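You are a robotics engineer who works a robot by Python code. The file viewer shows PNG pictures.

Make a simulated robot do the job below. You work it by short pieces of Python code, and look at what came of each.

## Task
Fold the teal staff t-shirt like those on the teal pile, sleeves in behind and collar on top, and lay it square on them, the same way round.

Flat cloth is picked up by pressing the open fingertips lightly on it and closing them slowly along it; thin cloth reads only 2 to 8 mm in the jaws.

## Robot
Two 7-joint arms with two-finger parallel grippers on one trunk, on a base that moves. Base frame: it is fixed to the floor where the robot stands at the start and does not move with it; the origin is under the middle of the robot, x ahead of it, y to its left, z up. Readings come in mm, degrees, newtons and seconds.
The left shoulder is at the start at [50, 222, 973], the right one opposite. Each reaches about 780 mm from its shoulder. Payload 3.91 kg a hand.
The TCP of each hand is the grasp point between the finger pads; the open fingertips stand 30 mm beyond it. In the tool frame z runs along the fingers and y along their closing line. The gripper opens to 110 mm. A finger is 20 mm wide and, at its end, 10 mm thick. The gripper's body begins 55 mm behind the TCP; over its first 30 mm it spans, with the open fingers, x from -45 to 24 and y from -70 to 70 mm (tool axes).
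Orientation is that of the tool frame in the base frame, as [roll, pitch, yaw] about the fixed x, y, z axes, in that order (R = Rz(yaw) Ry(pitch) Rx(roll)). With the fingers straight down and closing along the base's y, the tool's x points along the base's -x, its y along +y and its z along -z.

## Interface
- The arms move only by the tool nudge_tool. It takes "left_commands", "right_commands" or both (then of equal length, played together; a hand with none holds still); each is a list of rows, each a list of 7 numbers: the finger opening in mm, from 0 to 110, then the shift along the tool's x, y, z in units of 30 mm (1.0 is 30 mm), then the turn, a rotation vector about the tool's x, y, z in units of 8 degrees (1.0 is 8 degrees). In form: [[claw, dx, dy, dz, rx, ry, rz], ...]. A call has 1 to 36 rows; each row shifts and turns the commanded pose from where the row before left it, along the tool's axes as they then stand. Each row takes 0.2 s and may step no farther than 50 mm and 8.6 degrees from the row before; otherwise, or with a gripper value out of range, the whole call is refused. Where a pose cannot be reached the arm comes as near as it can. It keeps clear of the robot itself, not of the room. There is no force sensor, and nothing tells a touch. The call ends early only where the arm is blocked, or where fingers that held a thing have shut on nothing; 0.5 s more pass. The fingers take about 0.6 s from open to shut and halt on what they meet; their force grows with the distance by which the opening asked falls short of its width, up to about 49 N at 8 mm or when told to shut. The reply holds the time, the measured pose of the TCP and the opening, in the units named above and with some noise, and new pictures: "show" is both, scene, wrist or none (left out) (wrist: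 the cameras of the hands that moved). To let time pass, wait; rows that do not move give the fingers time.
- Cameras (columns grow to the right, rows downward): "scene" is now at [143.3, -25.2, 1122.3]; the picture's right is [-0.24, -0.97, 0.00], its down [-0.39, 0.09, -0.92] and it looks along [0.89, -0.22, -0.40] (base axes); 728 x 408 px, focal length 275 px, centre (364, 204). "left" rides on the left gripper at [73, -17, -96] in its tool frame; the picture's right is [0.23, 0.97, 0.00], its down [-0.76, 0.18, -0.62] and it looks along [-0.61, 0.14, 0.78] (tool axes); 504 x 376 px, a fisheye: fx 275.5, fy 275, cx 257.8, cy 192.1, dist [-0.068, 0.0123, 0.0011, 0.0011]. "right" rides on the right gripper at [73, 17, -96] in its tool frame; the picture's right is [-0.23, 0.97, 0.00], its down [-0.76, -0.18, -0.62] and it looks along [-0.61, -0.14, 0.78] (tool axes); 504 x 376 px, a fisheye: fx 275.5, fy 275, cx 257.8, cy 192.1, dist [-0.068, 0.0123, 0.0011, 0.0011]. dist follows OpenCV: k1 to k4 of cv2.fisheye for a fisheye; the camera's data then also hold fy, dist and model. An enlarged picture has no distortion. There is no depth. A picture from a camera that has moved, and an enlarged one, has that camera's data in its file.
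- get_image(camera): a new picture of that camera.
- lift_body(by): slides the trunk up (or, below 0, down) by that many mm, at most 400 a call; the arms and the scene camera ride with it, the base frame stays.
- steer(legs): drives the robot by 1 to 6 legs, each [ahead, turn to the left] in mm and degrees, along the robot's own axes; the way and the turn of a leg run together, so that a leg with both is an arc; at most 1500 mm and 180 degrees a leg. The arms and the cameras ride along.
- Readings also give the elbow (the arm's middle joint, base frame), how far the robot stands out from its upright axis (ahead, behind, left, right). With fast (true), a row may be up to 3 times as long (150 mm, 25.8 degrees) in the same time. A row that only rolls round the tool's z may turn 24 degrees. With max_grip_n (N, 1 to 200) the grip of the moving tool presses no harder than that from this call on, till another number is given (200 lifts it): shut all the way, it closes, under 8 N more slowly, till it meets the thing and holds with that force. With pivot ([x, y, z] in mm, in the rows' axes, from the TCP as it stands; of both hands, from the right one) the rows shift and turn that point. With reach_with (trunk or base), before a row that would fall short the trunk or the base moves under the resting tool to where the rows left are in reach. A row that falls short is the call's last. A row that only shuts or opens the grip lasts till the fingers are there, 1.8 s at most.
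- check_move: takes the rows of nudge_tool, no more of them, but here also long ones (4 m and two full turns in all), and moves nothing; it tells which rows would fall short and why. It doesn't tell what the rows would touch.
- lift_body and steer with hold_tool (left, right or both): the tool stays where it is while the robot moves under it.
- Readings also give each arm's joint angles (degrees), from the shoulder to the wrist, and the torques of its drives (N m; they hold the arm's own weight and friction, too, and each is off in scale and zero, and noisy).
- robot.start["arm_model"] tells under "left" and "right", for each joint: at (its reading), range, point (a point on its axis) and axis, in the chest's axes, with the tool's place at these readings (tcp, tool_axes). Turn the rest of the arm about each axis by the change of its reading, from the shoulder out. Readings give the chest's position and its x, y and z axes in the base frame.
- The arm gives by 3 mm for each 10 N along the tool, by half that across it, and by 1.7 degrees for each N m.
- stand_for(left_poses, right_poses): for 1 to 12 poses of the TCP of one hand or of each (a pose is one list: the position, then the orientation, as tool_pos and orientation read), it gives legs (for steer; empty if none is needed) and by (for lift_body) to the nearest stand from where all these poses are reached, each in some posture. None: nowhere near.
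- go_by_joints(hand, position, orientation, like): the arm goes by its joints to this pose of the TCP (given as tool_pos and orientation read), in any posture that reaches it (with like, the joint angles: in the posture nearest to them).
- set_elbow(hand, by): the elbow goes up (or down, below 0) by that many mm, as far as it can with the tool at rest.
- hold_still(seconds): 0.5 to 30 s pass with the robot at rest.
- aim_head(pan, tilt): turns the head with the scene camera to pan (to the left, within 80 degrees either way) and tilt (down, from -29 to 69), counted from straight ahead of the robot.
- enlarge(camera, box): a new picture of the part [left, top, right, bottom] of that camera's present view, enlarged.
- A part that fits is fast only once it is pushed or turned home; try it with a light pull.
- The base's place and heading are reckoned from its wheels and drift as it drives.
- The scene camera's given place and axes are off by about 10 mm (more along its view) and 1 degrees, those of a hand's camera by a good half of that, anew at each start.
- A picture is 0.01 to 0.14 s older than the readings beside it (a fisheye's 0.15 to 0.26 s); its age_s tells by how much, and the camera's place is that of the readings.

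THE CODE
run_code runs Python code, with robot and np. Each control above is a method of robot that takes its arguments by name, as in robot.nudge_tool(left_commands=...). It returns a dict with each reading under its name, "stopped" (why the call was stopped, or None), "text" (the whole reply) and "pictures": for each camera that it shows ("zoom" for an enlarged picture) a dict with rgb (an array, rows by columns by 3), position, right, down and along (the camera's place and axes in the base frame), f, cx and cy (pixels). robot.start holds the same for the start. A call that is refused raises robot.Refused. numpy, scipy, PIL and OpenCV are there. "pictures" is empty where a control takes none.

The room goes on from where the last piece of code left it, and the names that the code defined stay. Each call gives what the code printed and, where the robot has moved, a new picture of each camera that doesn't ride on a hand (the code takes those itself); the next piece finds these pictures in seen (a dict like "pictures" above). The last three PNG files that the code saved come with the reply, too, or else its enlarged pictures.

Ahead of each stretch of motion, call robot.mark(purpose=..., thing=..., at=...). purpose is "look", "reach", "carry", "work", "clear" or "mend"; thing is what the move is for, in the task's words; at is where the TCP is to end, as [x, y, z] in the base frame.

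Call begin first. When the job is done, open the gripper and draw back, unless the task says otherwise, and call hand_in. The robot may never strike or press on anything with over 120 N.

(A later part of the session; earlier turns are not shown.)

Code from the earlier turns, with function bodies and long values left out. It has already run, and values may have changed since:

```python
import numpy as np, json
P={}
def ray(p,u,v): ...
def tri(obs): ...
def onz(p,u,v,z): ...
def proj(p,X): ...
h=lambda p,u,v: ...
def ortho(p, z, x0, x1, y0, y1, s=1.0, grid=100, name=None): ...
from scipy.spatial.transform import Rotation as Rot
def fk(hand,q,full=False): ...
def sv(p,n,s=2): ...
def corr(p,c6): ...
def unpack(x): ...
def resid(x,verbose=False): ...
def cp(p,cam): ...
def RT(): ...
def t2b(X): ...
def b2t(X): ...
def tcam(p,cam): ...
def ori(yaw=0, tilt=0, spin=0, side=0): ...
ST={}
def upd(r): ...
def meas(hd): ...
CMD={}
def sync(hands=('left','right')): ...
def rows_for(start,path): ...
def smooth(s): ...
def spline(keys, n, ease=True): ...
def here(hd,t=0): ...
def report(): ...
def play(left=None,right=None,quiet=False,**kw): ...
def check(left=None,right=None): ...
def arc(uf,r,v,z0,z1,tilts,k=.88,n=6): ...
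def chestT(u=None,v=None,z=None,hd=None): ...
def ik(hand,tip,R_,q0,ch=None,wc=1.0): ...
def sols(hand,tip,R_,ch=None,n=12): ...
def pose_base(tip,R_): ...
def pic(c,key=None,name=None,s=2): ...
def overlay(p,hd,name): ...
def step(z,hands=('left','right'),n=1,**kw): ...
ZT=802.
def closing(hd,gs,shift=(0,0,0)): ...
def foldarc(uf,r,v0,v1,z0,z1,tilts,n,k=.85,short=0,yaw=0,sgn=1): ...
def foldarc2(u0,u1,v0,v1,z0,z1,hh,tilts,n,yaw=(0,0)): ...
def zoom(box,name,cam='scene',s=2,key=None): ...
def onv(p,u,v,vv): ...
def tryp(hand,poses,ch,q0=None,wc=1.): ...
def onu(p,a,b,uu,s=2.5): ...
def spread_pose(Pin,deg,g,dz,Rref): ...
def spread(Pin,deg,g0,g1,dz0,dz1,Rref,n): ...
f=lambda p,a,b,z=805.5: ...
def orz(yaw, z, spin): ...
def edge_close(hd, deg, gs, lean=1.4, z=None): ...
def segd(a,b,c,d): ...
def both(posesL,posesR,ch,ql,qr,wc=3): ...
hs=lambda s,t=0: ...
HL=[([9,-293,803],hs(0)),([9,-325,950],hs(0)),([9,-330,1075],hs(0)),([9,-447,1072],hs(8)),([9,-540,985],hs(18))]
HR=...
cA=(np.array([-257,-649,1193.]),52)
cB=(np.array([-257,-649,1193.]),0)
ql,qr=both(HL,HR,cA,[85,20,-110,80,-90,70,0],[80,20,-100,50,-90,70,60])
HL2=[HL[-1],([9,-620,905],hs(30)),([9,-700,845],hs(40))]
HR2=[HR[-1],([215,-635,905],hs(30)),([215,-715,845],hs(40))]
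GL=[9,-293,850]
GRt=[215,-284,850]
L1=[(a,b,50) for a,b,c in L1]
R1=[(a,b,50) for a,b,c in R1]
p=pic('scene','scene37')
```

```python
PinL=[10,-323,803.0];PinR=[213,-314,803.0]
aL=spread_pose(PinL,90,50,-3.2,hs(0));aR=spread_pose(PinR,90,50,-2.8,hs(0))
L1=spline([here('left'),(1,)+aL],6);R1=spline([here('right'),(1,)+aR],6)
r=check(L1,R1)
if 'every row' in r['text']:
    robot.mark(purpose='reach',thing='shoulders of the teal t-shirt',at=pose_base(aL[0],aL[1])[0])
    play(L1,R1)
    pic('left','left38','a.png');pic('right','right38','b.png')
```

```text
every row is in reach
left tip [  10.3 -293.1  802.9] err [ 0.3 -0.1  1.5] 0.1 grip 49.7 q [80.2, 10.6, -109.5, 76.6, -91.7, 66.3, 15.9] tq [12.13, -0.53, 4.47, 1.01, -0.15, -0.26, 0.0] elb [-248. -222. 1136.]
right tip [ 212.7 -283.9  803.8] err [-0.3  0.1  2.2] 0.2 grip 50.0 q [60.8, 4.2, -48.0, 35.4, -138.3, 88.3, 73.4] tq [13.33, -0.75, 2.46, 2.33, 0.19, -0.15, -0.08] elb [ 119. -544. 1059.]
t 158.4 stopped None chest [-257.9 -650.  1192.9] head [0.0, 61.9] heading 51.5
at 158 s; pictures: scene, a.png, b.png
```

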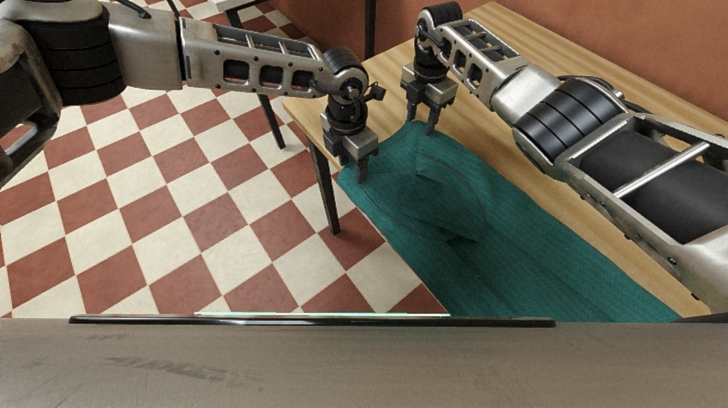

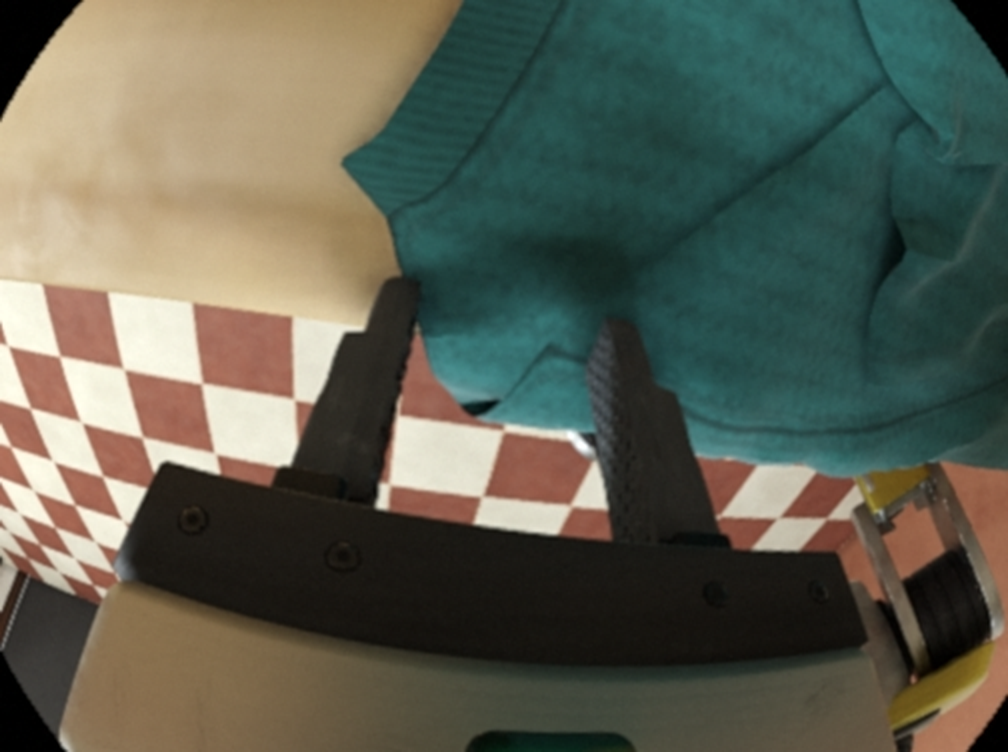

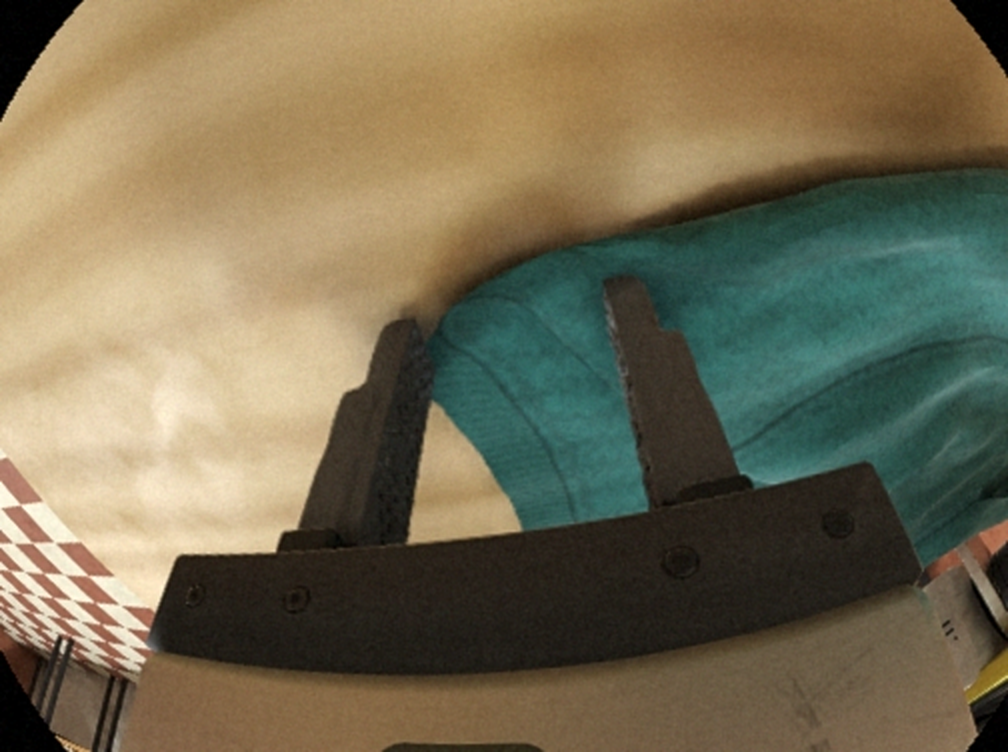

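```python
gs=[46,42,38,34,30,26,22,18,14,9,0,0]
def ec(Pin,deg,g0,dz0,gs,Rref):
    out=[]
    for g in gs:
        ge=max(g,6);t,Rn,_=spread_pose(Pin,deg,ge,dz0*(ge+10)/(g0+10),Rref);out.append((t,Rn,g))
    return out
L1=ec(PinL,90,50,-3.2,gs,hs(0));R1=ec([213,-314,803.4],90,50,-2.8,gs,hs(0))
robot.mark(purpose='work',thing='pinch both shoulders',at=pose_base(L1[-1][0],L1[-1][1])[0])
play(L1,R1)
pic('left','left39','a.png');pic('right','right39','b.png');
```

```text
left tip [  10.7 -314.   804.1] err [0.7 1.  1.6] 0.4 grip 4.7 q [80.4, 9.5, -109.9, 79.6, -93.3, 66.2, 20.4] tq [11.35, -1.07, 4.49, 1.19, 0.17, -0.07, -0.01] elb [-243. -225. 1137.]
right tip [ 211.9 -304.8  804.9] err [-1.1  1.2  1.9] 0.2 grip 2.9 q [56.6, 9.6, -48.0, 47.4, -137.8, 92.3, 76.7] tq [12.51, 1.04, 3.51, 1.68, -0.11, 0.0, -0.14] elb [ 133. -571. 1041.]
t 161.3 stopped None chest [-258.  -649.8 1192.9] head [0.0, 61.9] heading 51.5
at 161 s; pictures: scene, a.png, b.png
```

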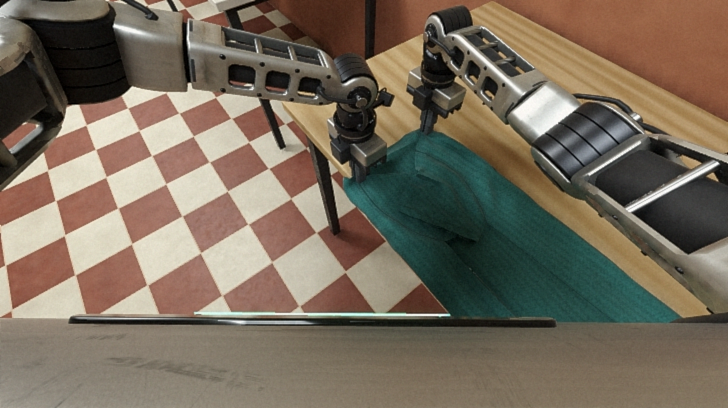

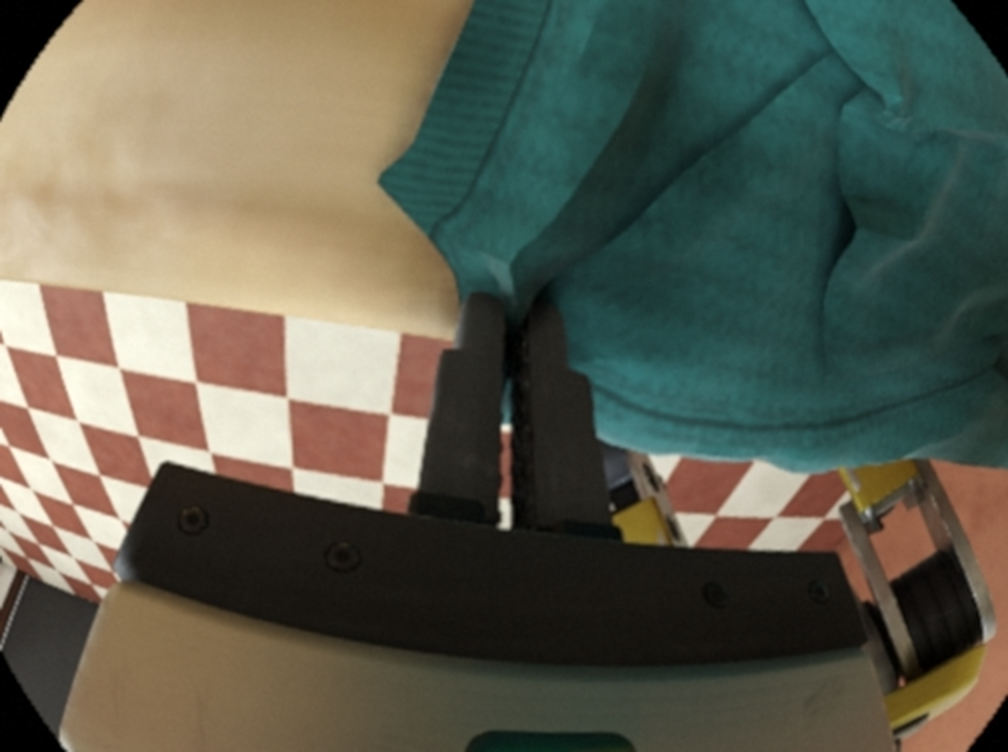

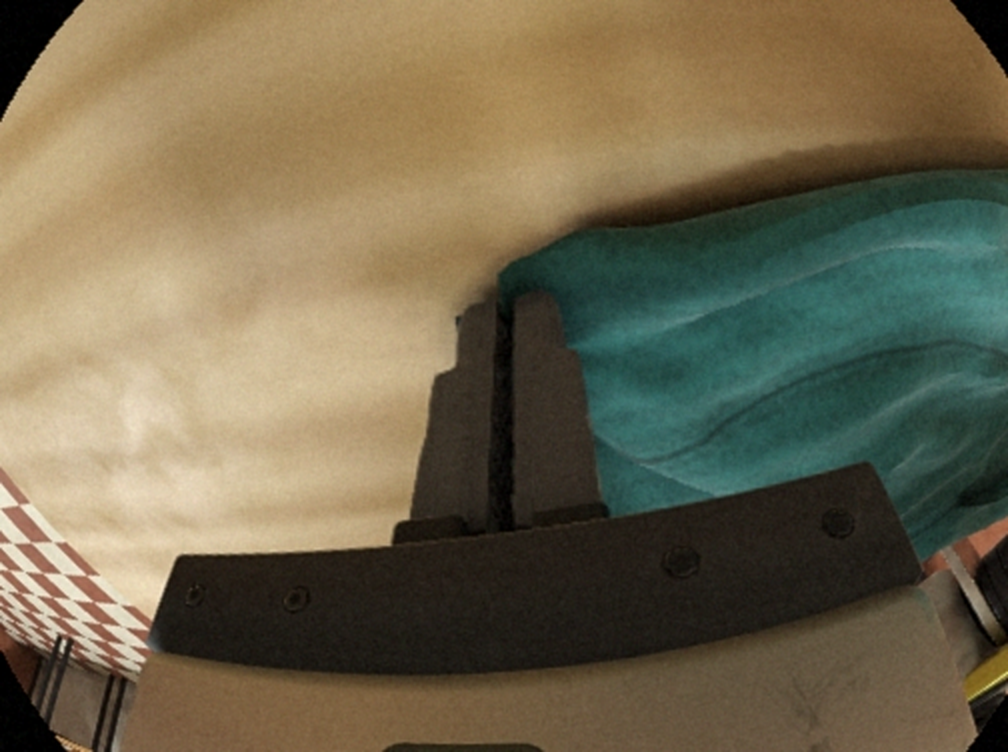

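```python
L1=spline([here('left'),(1,[9,-318,920],hs(0),0)],8)
R1=spline([here('right'),(1,[214,-312,926],hs(0),0)],8)
r=check(L1,R1)
if 'every row' in r['text']:
    robot.mark(purpose='work',thing='fold the collar half over onto the hem half',at=pose_base([9,-330,1075],hs(0))[0])
    play(L1,R1)
    pic('left','left40','a.png');pic('right','right40','b.png');zoom([300,40,560,220],'c.png')
```

```text
every row is in reach
left tip [   9.  -317.7  920.1] err [0.  0.3 0.1] 0.2 grip 4.7 q [93.0, 12.5, -103.5, 90.5, -87.0, 77.0, 25.6] tq [13.47, -0.14, 6.05, 0.03, -0.08, 0.06, -0.06] elb [-253. -213. 1203.]
right tip [ 213.2 -312.1  926.4] err [-0.8 -0.1  0.4] 0.3 grip 2.9 q [64.1, 18.0, -49.2, 66.0, -127.0, 106.0, 84.9] tq [14.54, 1.58, 5.67, 2.24, -0.32, -0.22, -0.09] elb [ 173. -589. 1079.]
t 163.6 stopped None chest [-257.5 -649.5 1192.5] head [0.0, 61.9] heading 51.5
at 164 s; pictures: scene, a.png, b.png, c.png
```

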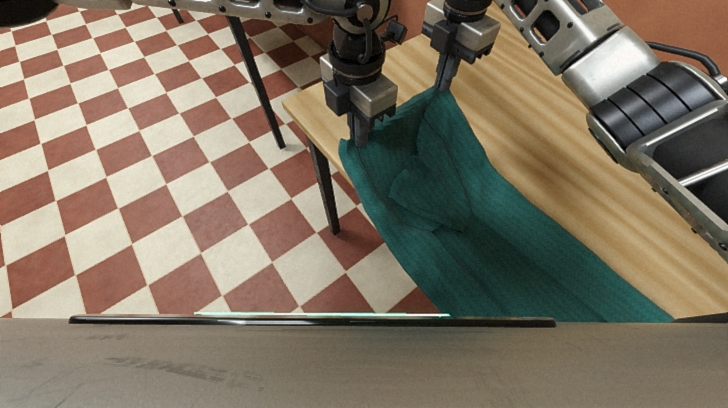

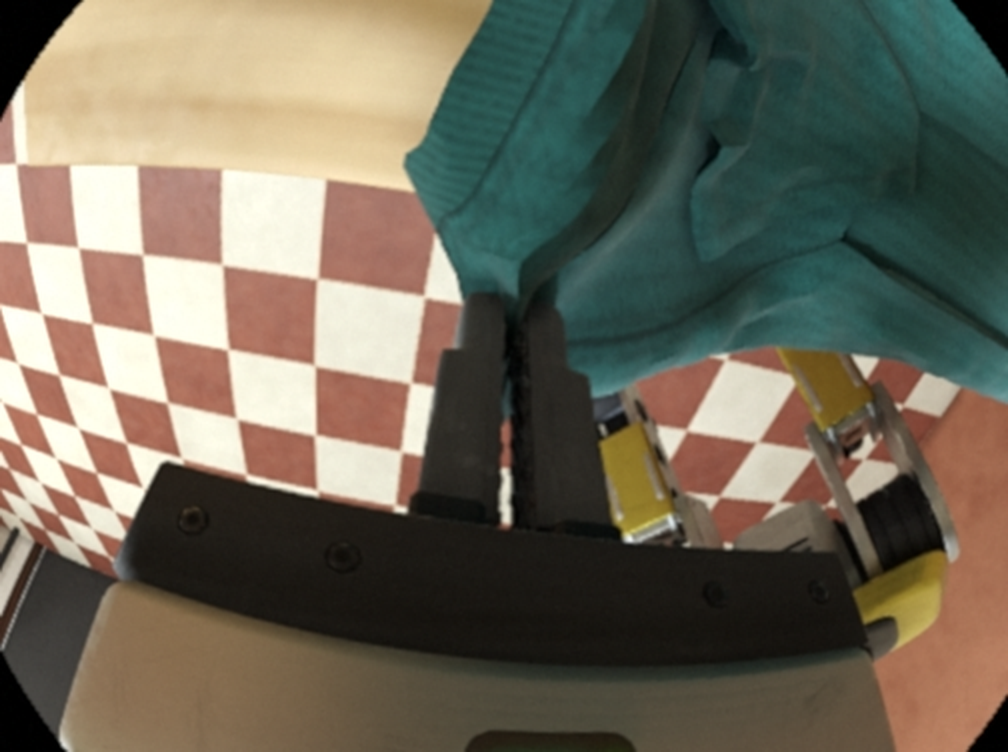

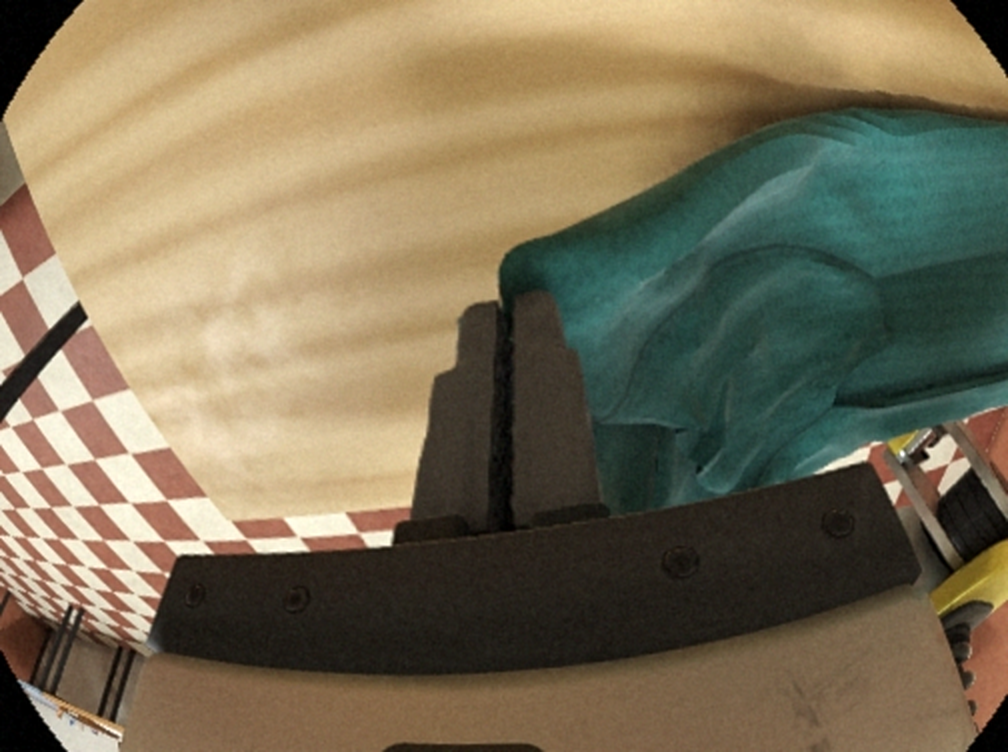

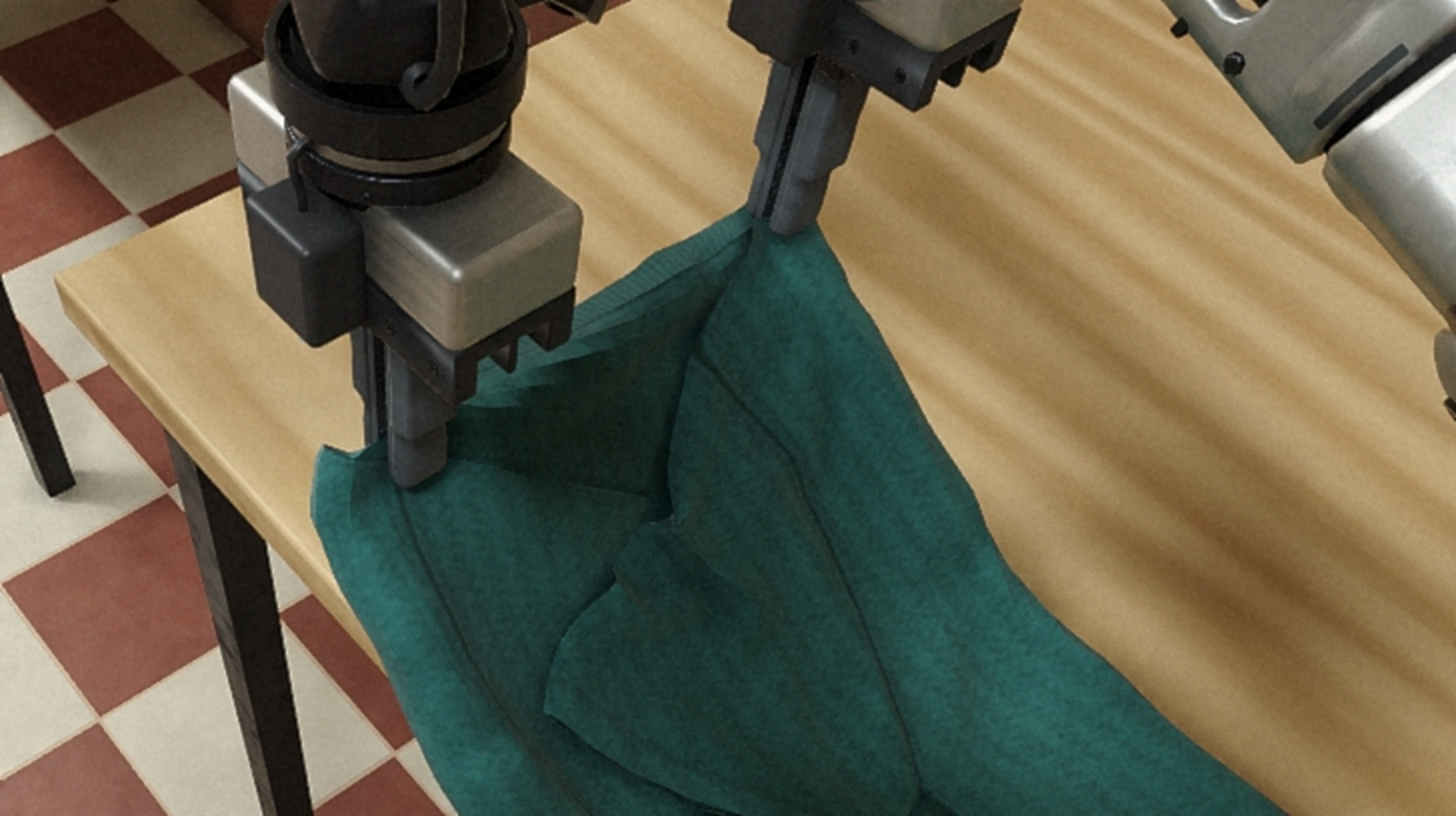

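```python
L1=spline([here('left'),(1,[9,-322,1082],hs(0),0)],10)
R1=spline([here('right'),(1,[214,-320,1090],ori(0,12,180),0)],10)
r=check(L1,R1)
if 'every row' in r['text']:
    play(L1,R1)
    pl_=pic('left','left41','a.png');pr_=pic('right','right41','b.png');pic('scene','scene41')
    ortho(tcam(pr_,'r'),ZT+8,-100,400,-1000,-200,1.4,grid=50,name='o1.png');
```

```text
every row is in reach
left tip [   8.7 -322.1 1082.5] err [-0.3 -0.1  0.5] 0.2 grip 4.7 q [108.3, 12.8, -92.4, 87.9, -72.1, 92.3, 23.4] tq [13.49, 0.59, 6.19, -0.94, 0.08, 0.15, 0.01] elb [-262. -224. 1285.]
right tip [ 212.9 -319.6 1090.1] err [-1.1  0.4  0.1] 0.3 grip 2.9 q [97.7, 24.4, -80.3, 72.9, -99.0, 106.1, 97.6] tq [14.53, 0.71, 7.33, -0.26, -0.59, 0.03, -0.07] elb [ 202. -597. 1233.]
t 166.1 stopped None chest [-257.6 -649.5 1192.9] head [0.0, 61.9] heading 51.5
at 167 s; pictures: scene, a.png, b.png, o1.png
```

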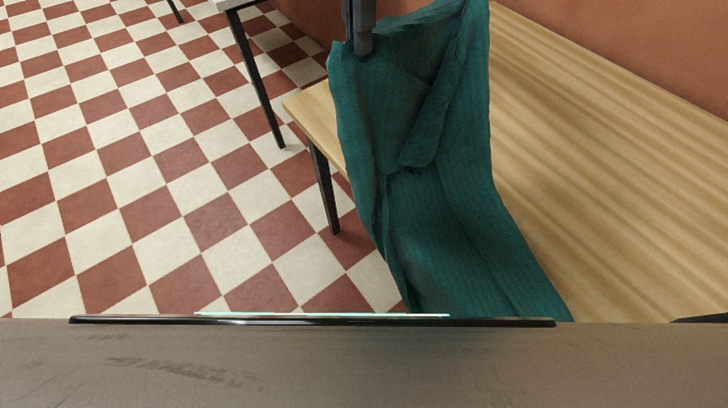

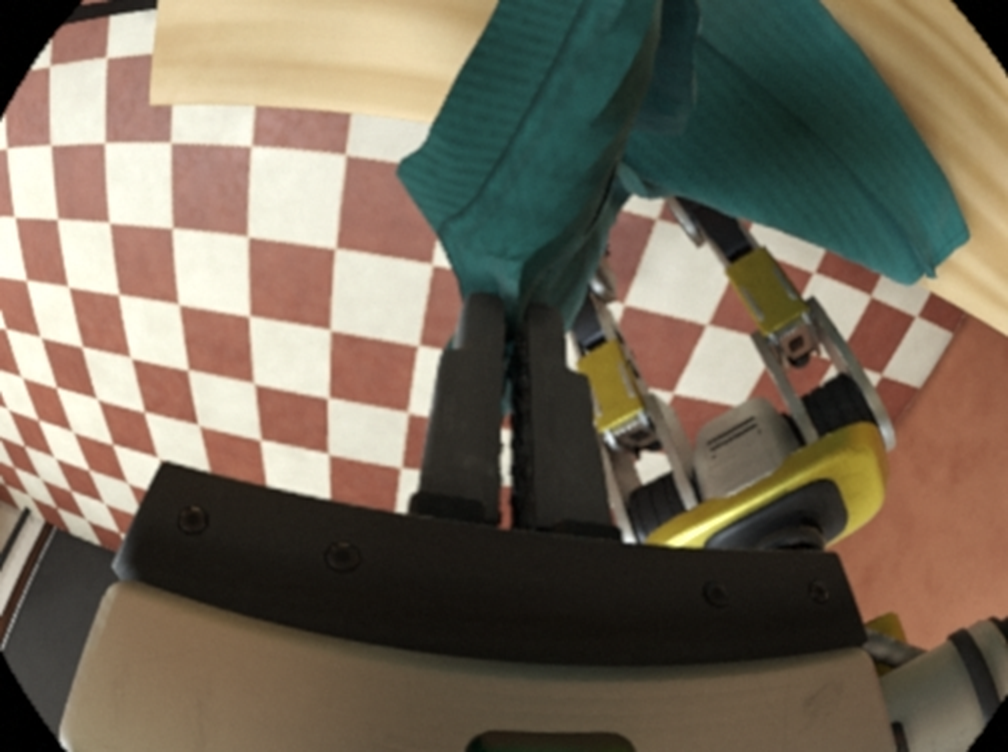

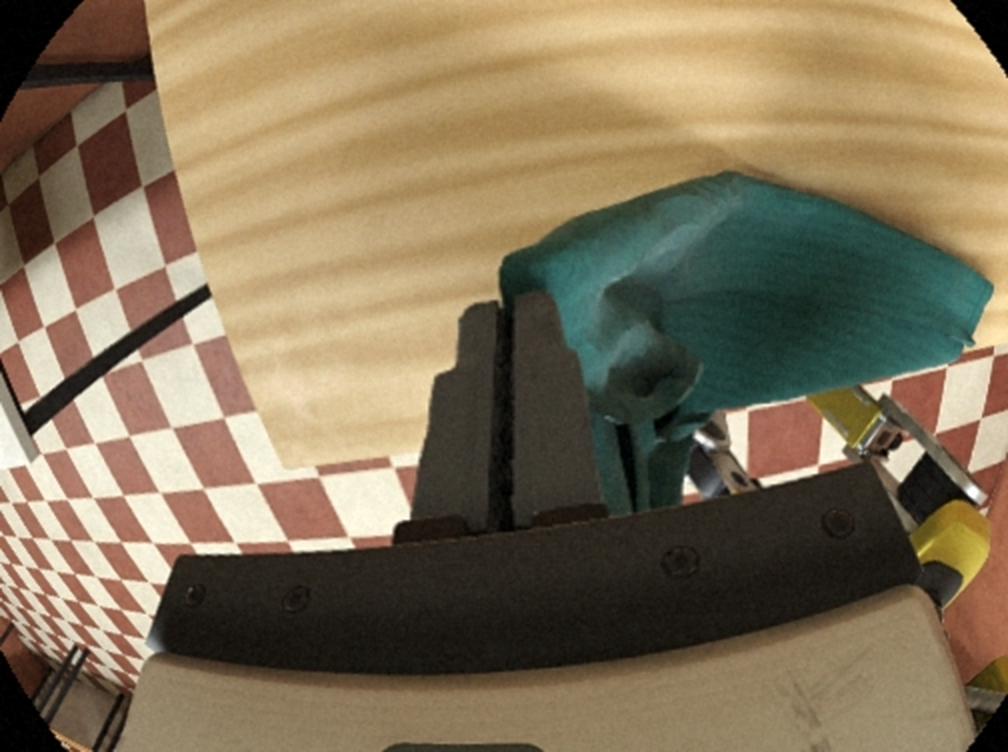

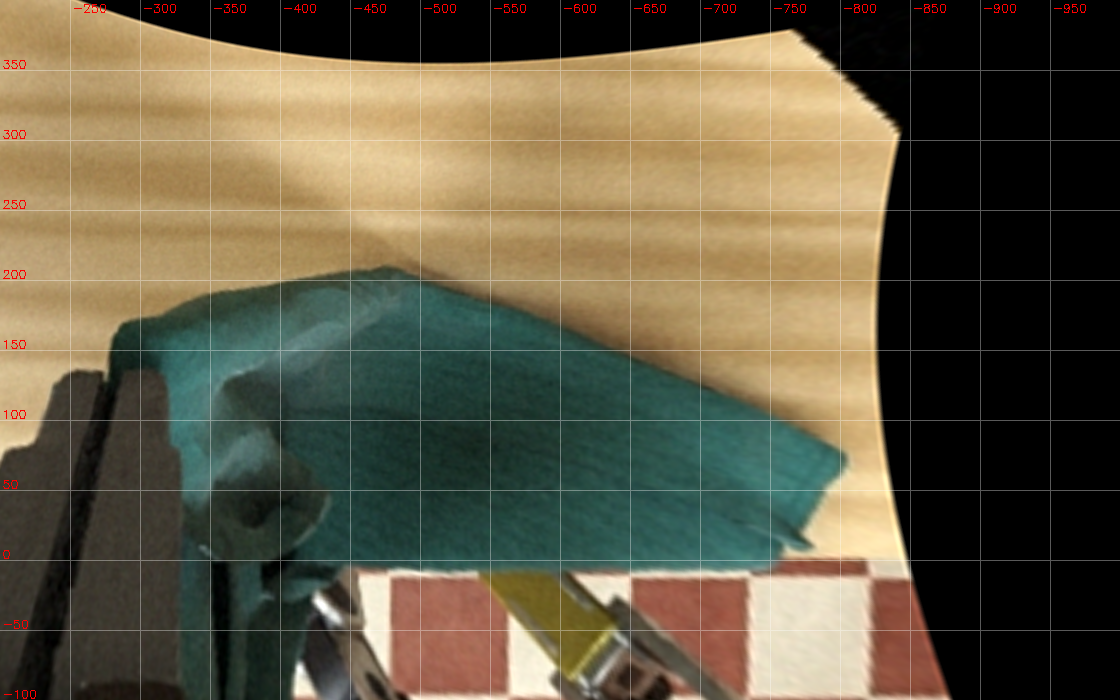

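```python
robot.mark(purpose='mend',thing='see how the hem end hangs over the table edge',at=ST['left_tool_pos'])
zoom([310,0,600,320],'c.png')
r=upd(robot.aim_head(pan=-35,tilt=62));print(r['stopped'],r['head pan, tilt'])
p=pic('scene','scene42','a.png');zoom([240,0,504,264],'b.png',cam='left',s=2.2);
```

```text
None [-35.1, 61.9]
at 169 s; pictures: scene, c.png, a.png, b.png
```

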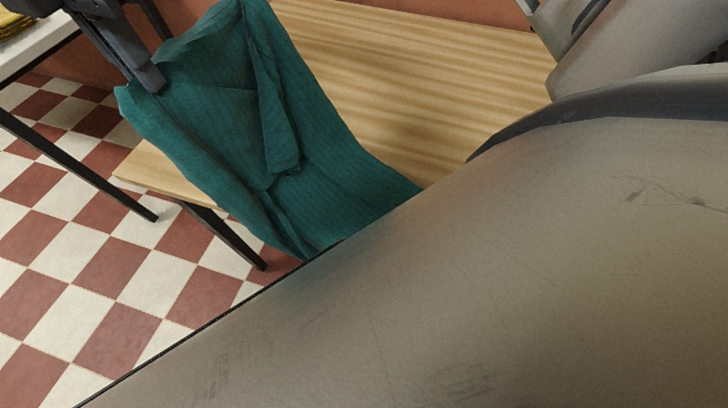

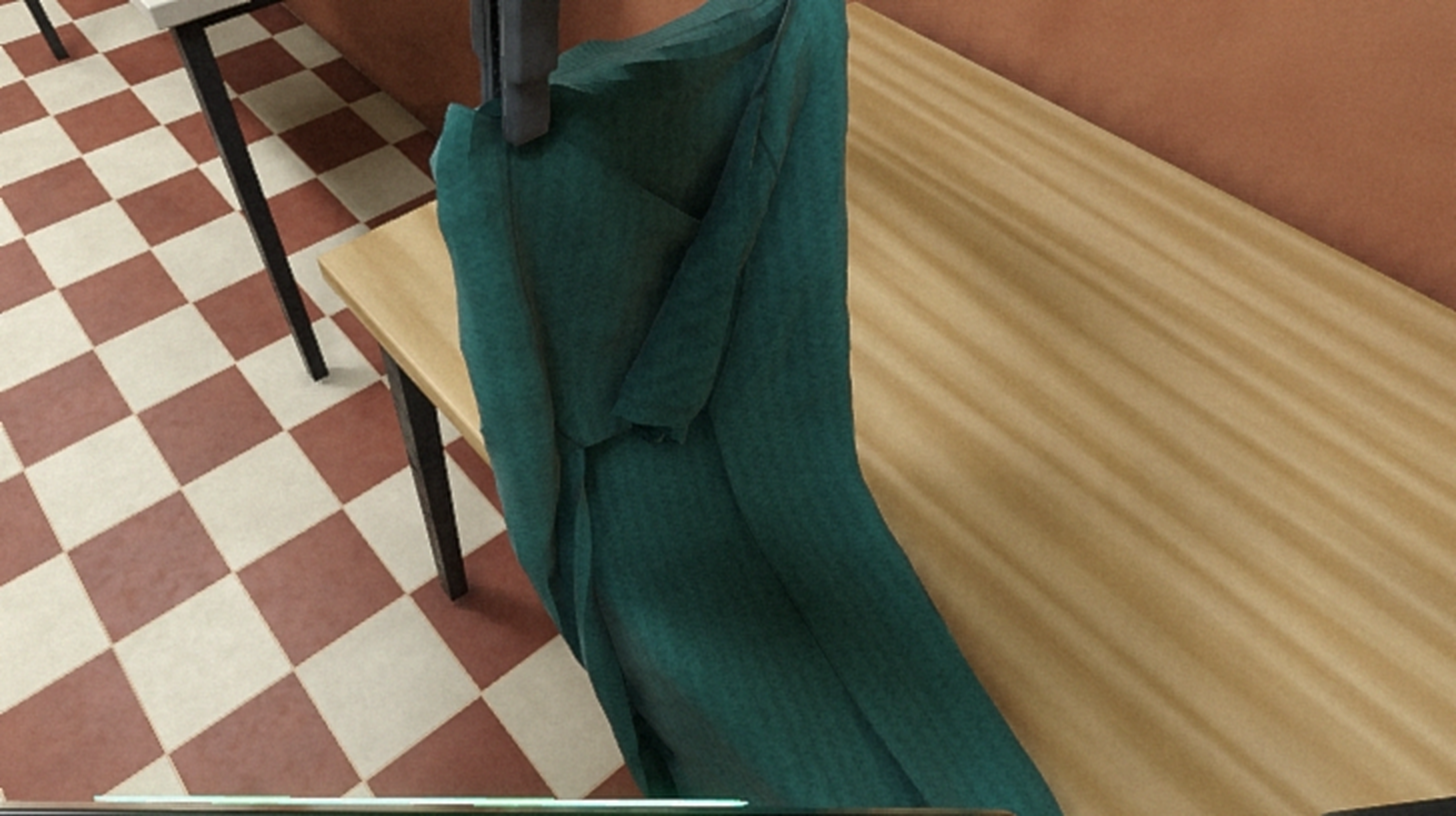

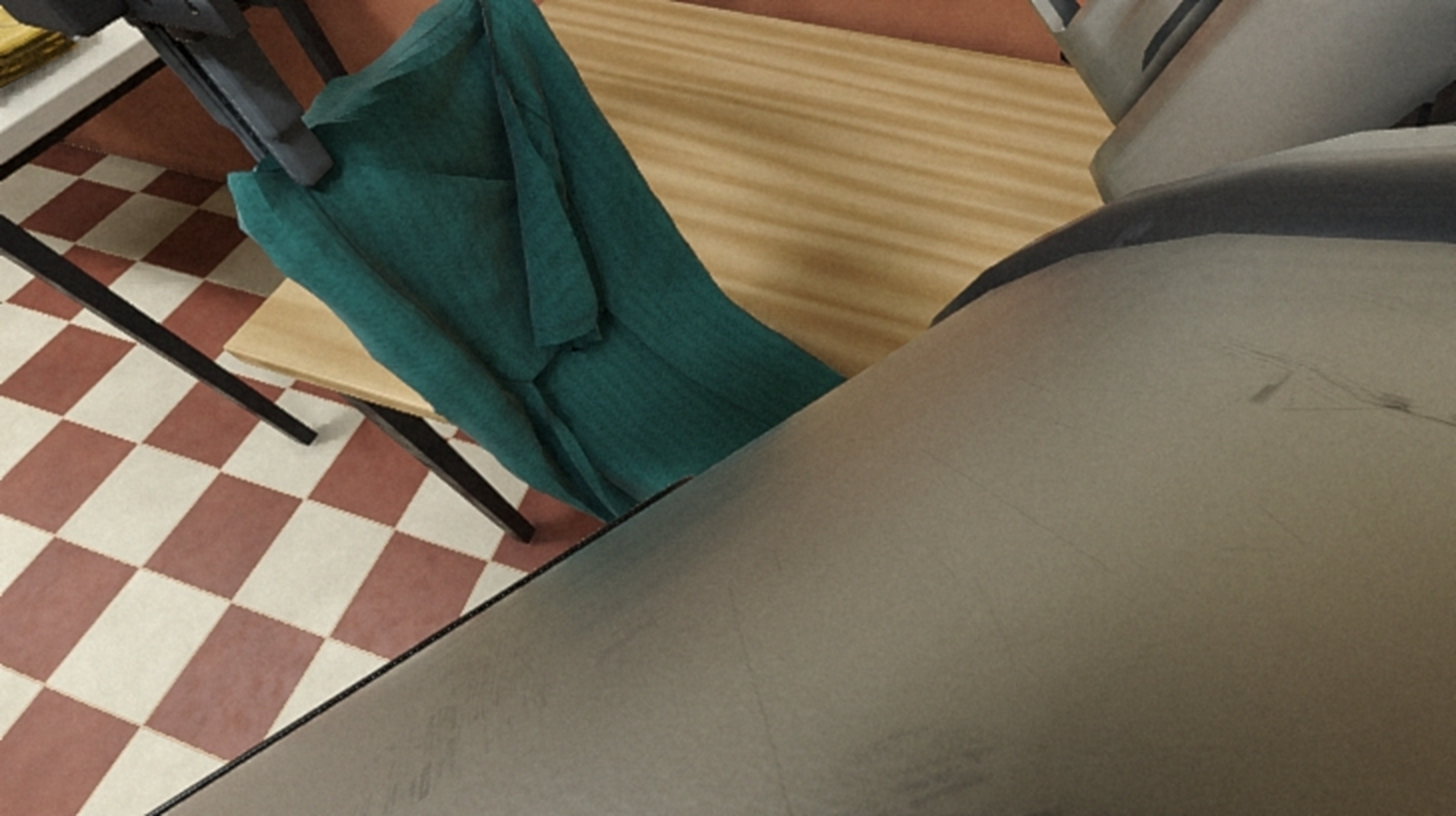

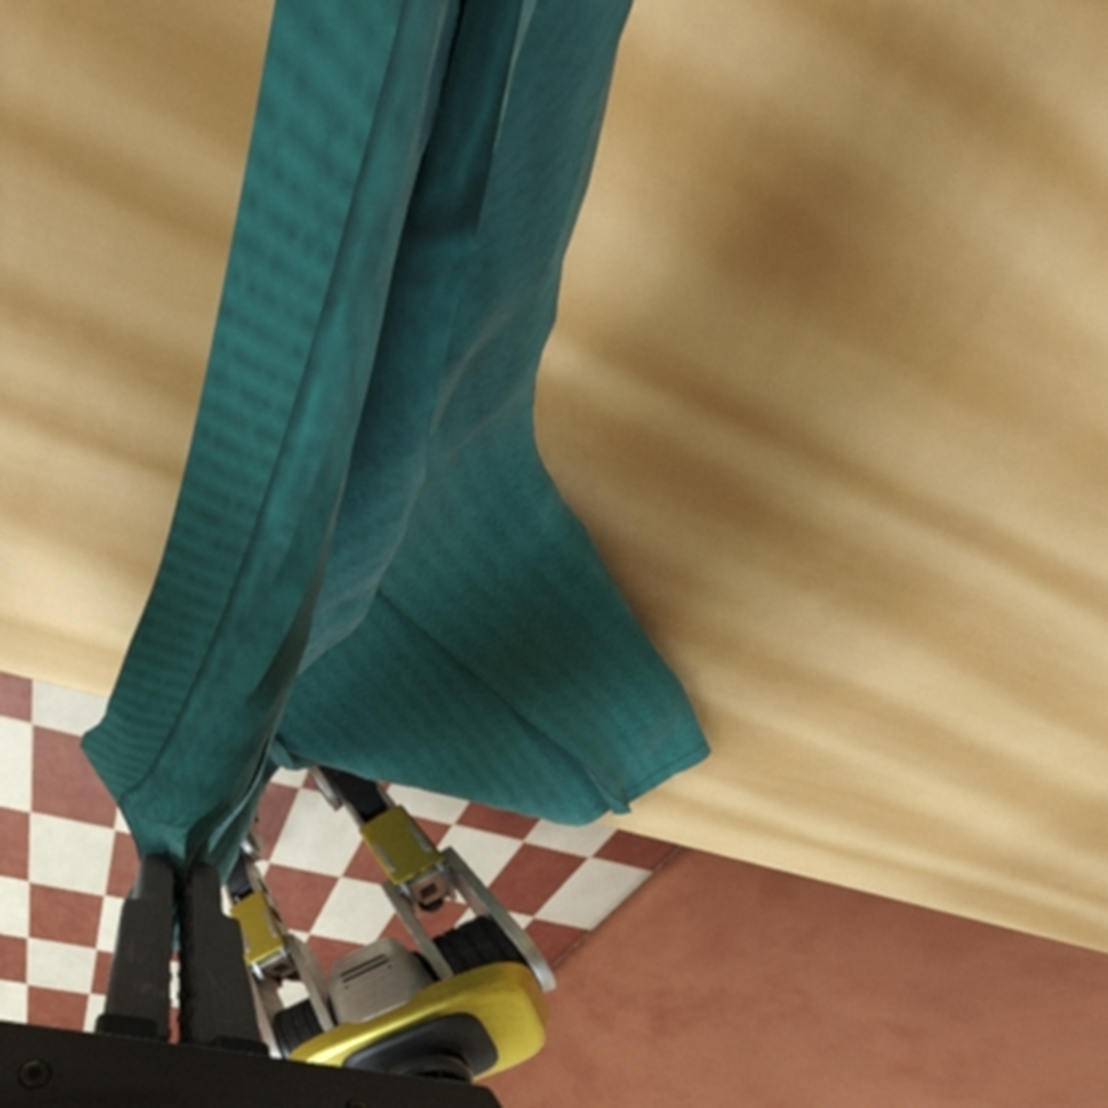

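```python
r=upd(robot.aim_head(pan=-10,tilt=42))
def lean(t,deg=51.5): return orz(0,[np.sin(np.radians(t))*np.cos(np.radians(deg)),np.sin(np.radians(t))*np.sin(np.radians(deg)),-np.cos(np.radians(t))],180)
L1=spline([here('left'),(.4,[125,-292,1125],lean(28),0),(.72,[172,-280,1280],lean(42),0),(1,[150,-305,1440],lean(50),0)],28)
R1=spline([here('right'),(.4,[330,-290,1133],lean(34),0),(.72,[377,-278,1288],lean(46),0),(1,[355,-303,1448],lean(52),0)],28)
r=check(L1,R1)
if 'every row' in r['text']:
    robot.mark(purpose='mend',thing='draw the teal t-shirt back over the table and let it hang',at=pose_base(L1[-1][0],L1[-1][1])[0])
    play(L1[:16],R1[:16])
    pic('left','left43','a.png');pic('right','right43','b.png');pic('scene','scene43','c.png')
```

```text
left hand would fall short: row 24, 25, 26, 27, 28 (row 24: the arm would meet the robot's body; short by 7.0 mm and 0.0 degrees; no clear posture reaches the last pose from here; it does with the tool turned by [4.0, -11.0, -9.0] degrees about the base axes; with reach_with the robot looks for a place from which the rows are in reach)
at 170 s; pictures: scene
```

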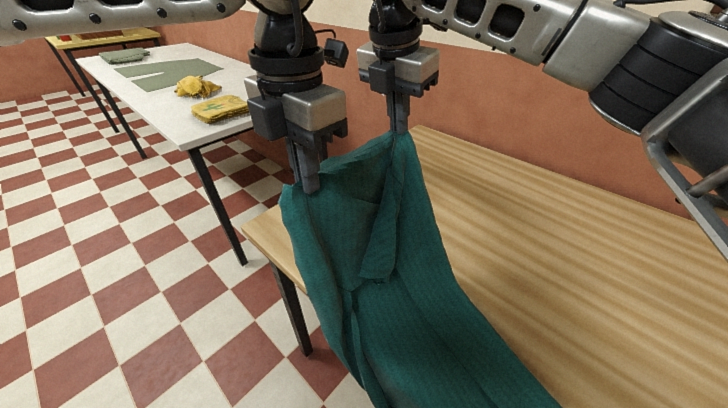

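```python
L1=spline([here('left'),(.55,[125,-285,1120],lean(28,60),0),(1,[172,-262,1235],lean(40,60),0)],17)
R1=spline([here('right'),(.55,[330,-283,1128],lean(34,55),0),(1,[377,-260,1243],lean(46,55),0)],17)
r=check(L1,R1)
if 'every row' in r['text']:
    robot.mark(purpose='mend',thing='draw the teal t-shirt back over the table',at=pose_base(L1[-1][0],L1[-1][1])[0])
    play(L1,R1)
    pic('left','left43','a.png');pic('right','right43','b.png');pic('scene','scene43','c.png')
```

```text
every row is in reach
left tip [ 171.8 -262.1 1235.5] err [-0.2 -0.1  0.5] 0.3 grip 4.7 q [122.4, -14.6, -96.6, 48.0, -94.9, 86.7, 9.8] tq [13.29, 3.64, 3.58, -2.47, -0.7, -0.1, -0.06] elb [-177. -342. 1342.]
right tip [ 376.3 -259.1 1243.2] err [-0.7  0.9  0.2] 0.4 grip 2.9 q [103.8, 31.3, -71.4, 57.3, -111.3, 75.0, 76.1] tq [14.87, 0.36, 6.26, 0.36, -0.66, -0.91, -0.13] elb [ 215. -635. 1262.]
t 174.1 stopped None chest [-257.4 -649.4 1192.9] head [-10.0, 42.0] heading 51.5
at 175 s; pictures: scene, a.png, b.png, c.png
```

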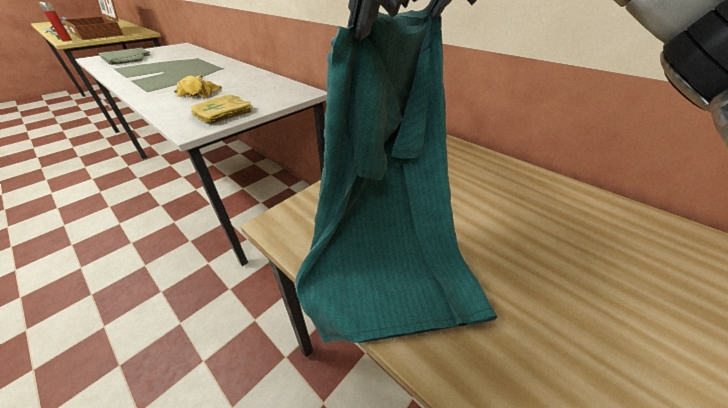

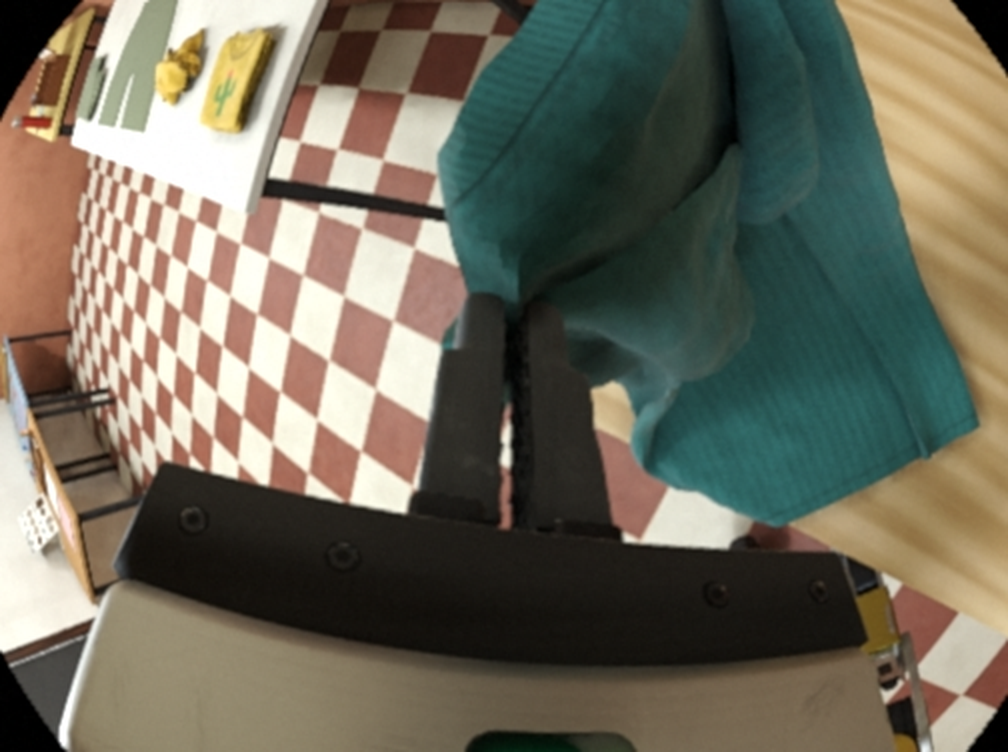

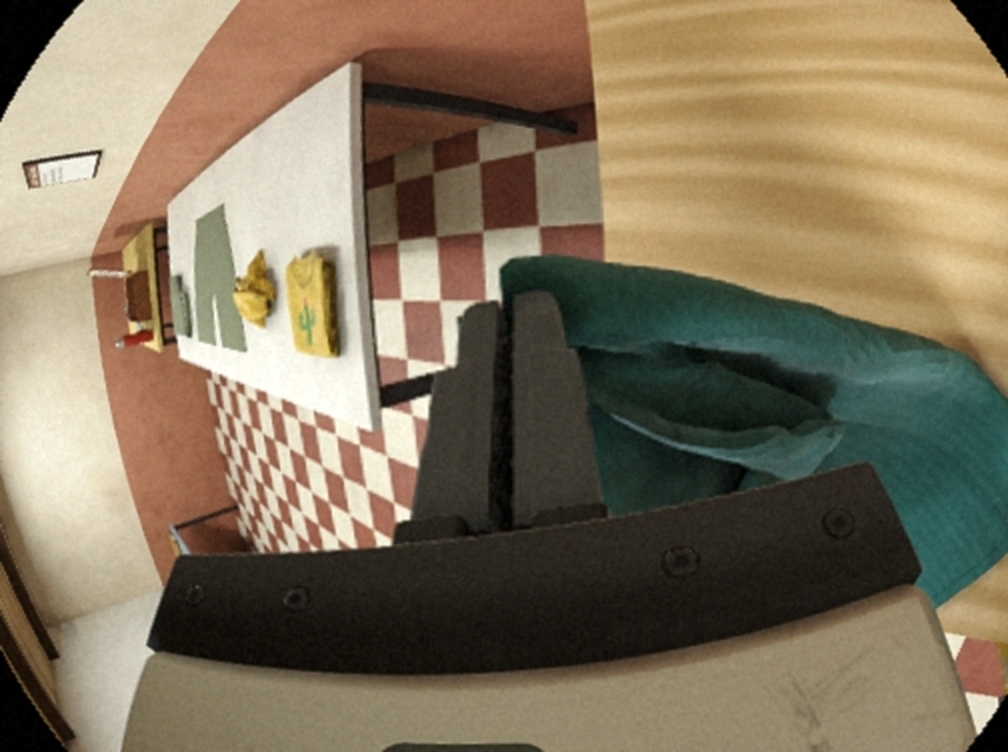

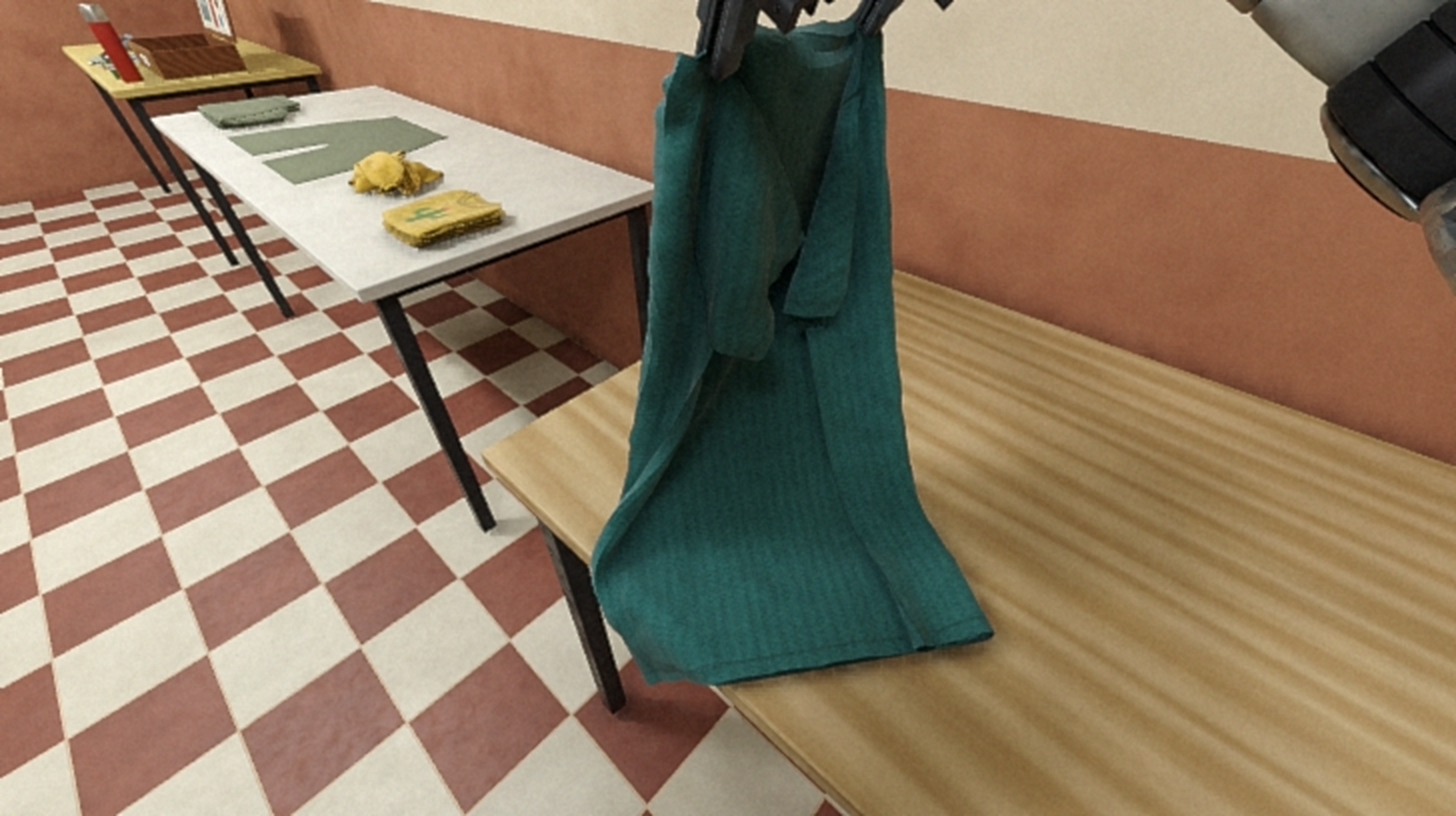

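```python
robot.mark(purpose='mend',thing='let the teal t-shirt hang so that its near flap closes',at=pose_base([140,-340,1445],lean(50,28))[0])
r=upd(robot.lift_body(by=45));sync();report()
L1=spline([here('left'),(1,[142,-335,1450],lean(50,28),0)],14)
R1=spline([here('right'),(1,[347,-333,1457],lean(52,32),0)],14)
r=check(L1,R1)
if 'every row' in r['text']:
    play(L1,R1)
    pic('left','left44','a.png');pic('right','right44','b.png');pic('scene','scene44','c.png')
```

```text
left tip [ 172.1 -262.5 1279.6] err [0. 0. 0.] 0.0 grip 4.7 q [122.5, -14.5, -96.9, 48.3, -94.5, 86.5, 9.9] tq [13.7, 3.8, 3.81, -2.75, -0.74, -0.02, -0.06] elb [-178. -342. 1388.]
right tip [ 377.  -259.9 1286.7] err [0. 0. 0.] 0.0 grip 2.9 q [104.1, 31.7, -72.6, 57.6, -110.5, 74.5, 76.4] tq [15.36, -0.75, 6.77, -0.28, -0.54, -0.77, -0.16] elb [ 215. -637. 1308.]
t 176.6 stopped None chest [-257.2 -649.4 1238. ] head [-10.0, 42.0] heading 51.5
every row is in reach
left tip [ 141.7 -335.  1450.6] err [-0.3 -0.   0.6] 0.2 grip 4.7 q [135.2, -2.9, -80.1, 57.8, -88.6, 81.8, 16.2] tq [11.56, 4.72, 4.32, -2.65, -0.64, -0.37, -0.01] elb [-245. -332. 1451.]
right tip [ 346.9 -333.3 1457.9] err [-0.1 -0.3  0.9] 0.4 grip 2.9 q [125.4, 24.8, -77.0, 52.1, -118.1, 93.7, 70.8] tq [12.51, -0.24, 4.35, -0.37, -1.05, -0.79, -0.17] elb [ 171. -639. 1403.]
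t 180.1 stopped None chest [-257.5 -649.5 1238.1] head [-10.0, 42.0] heading 51.5
at 181 s; pictures: scene, a.png, b.png, c.png
```

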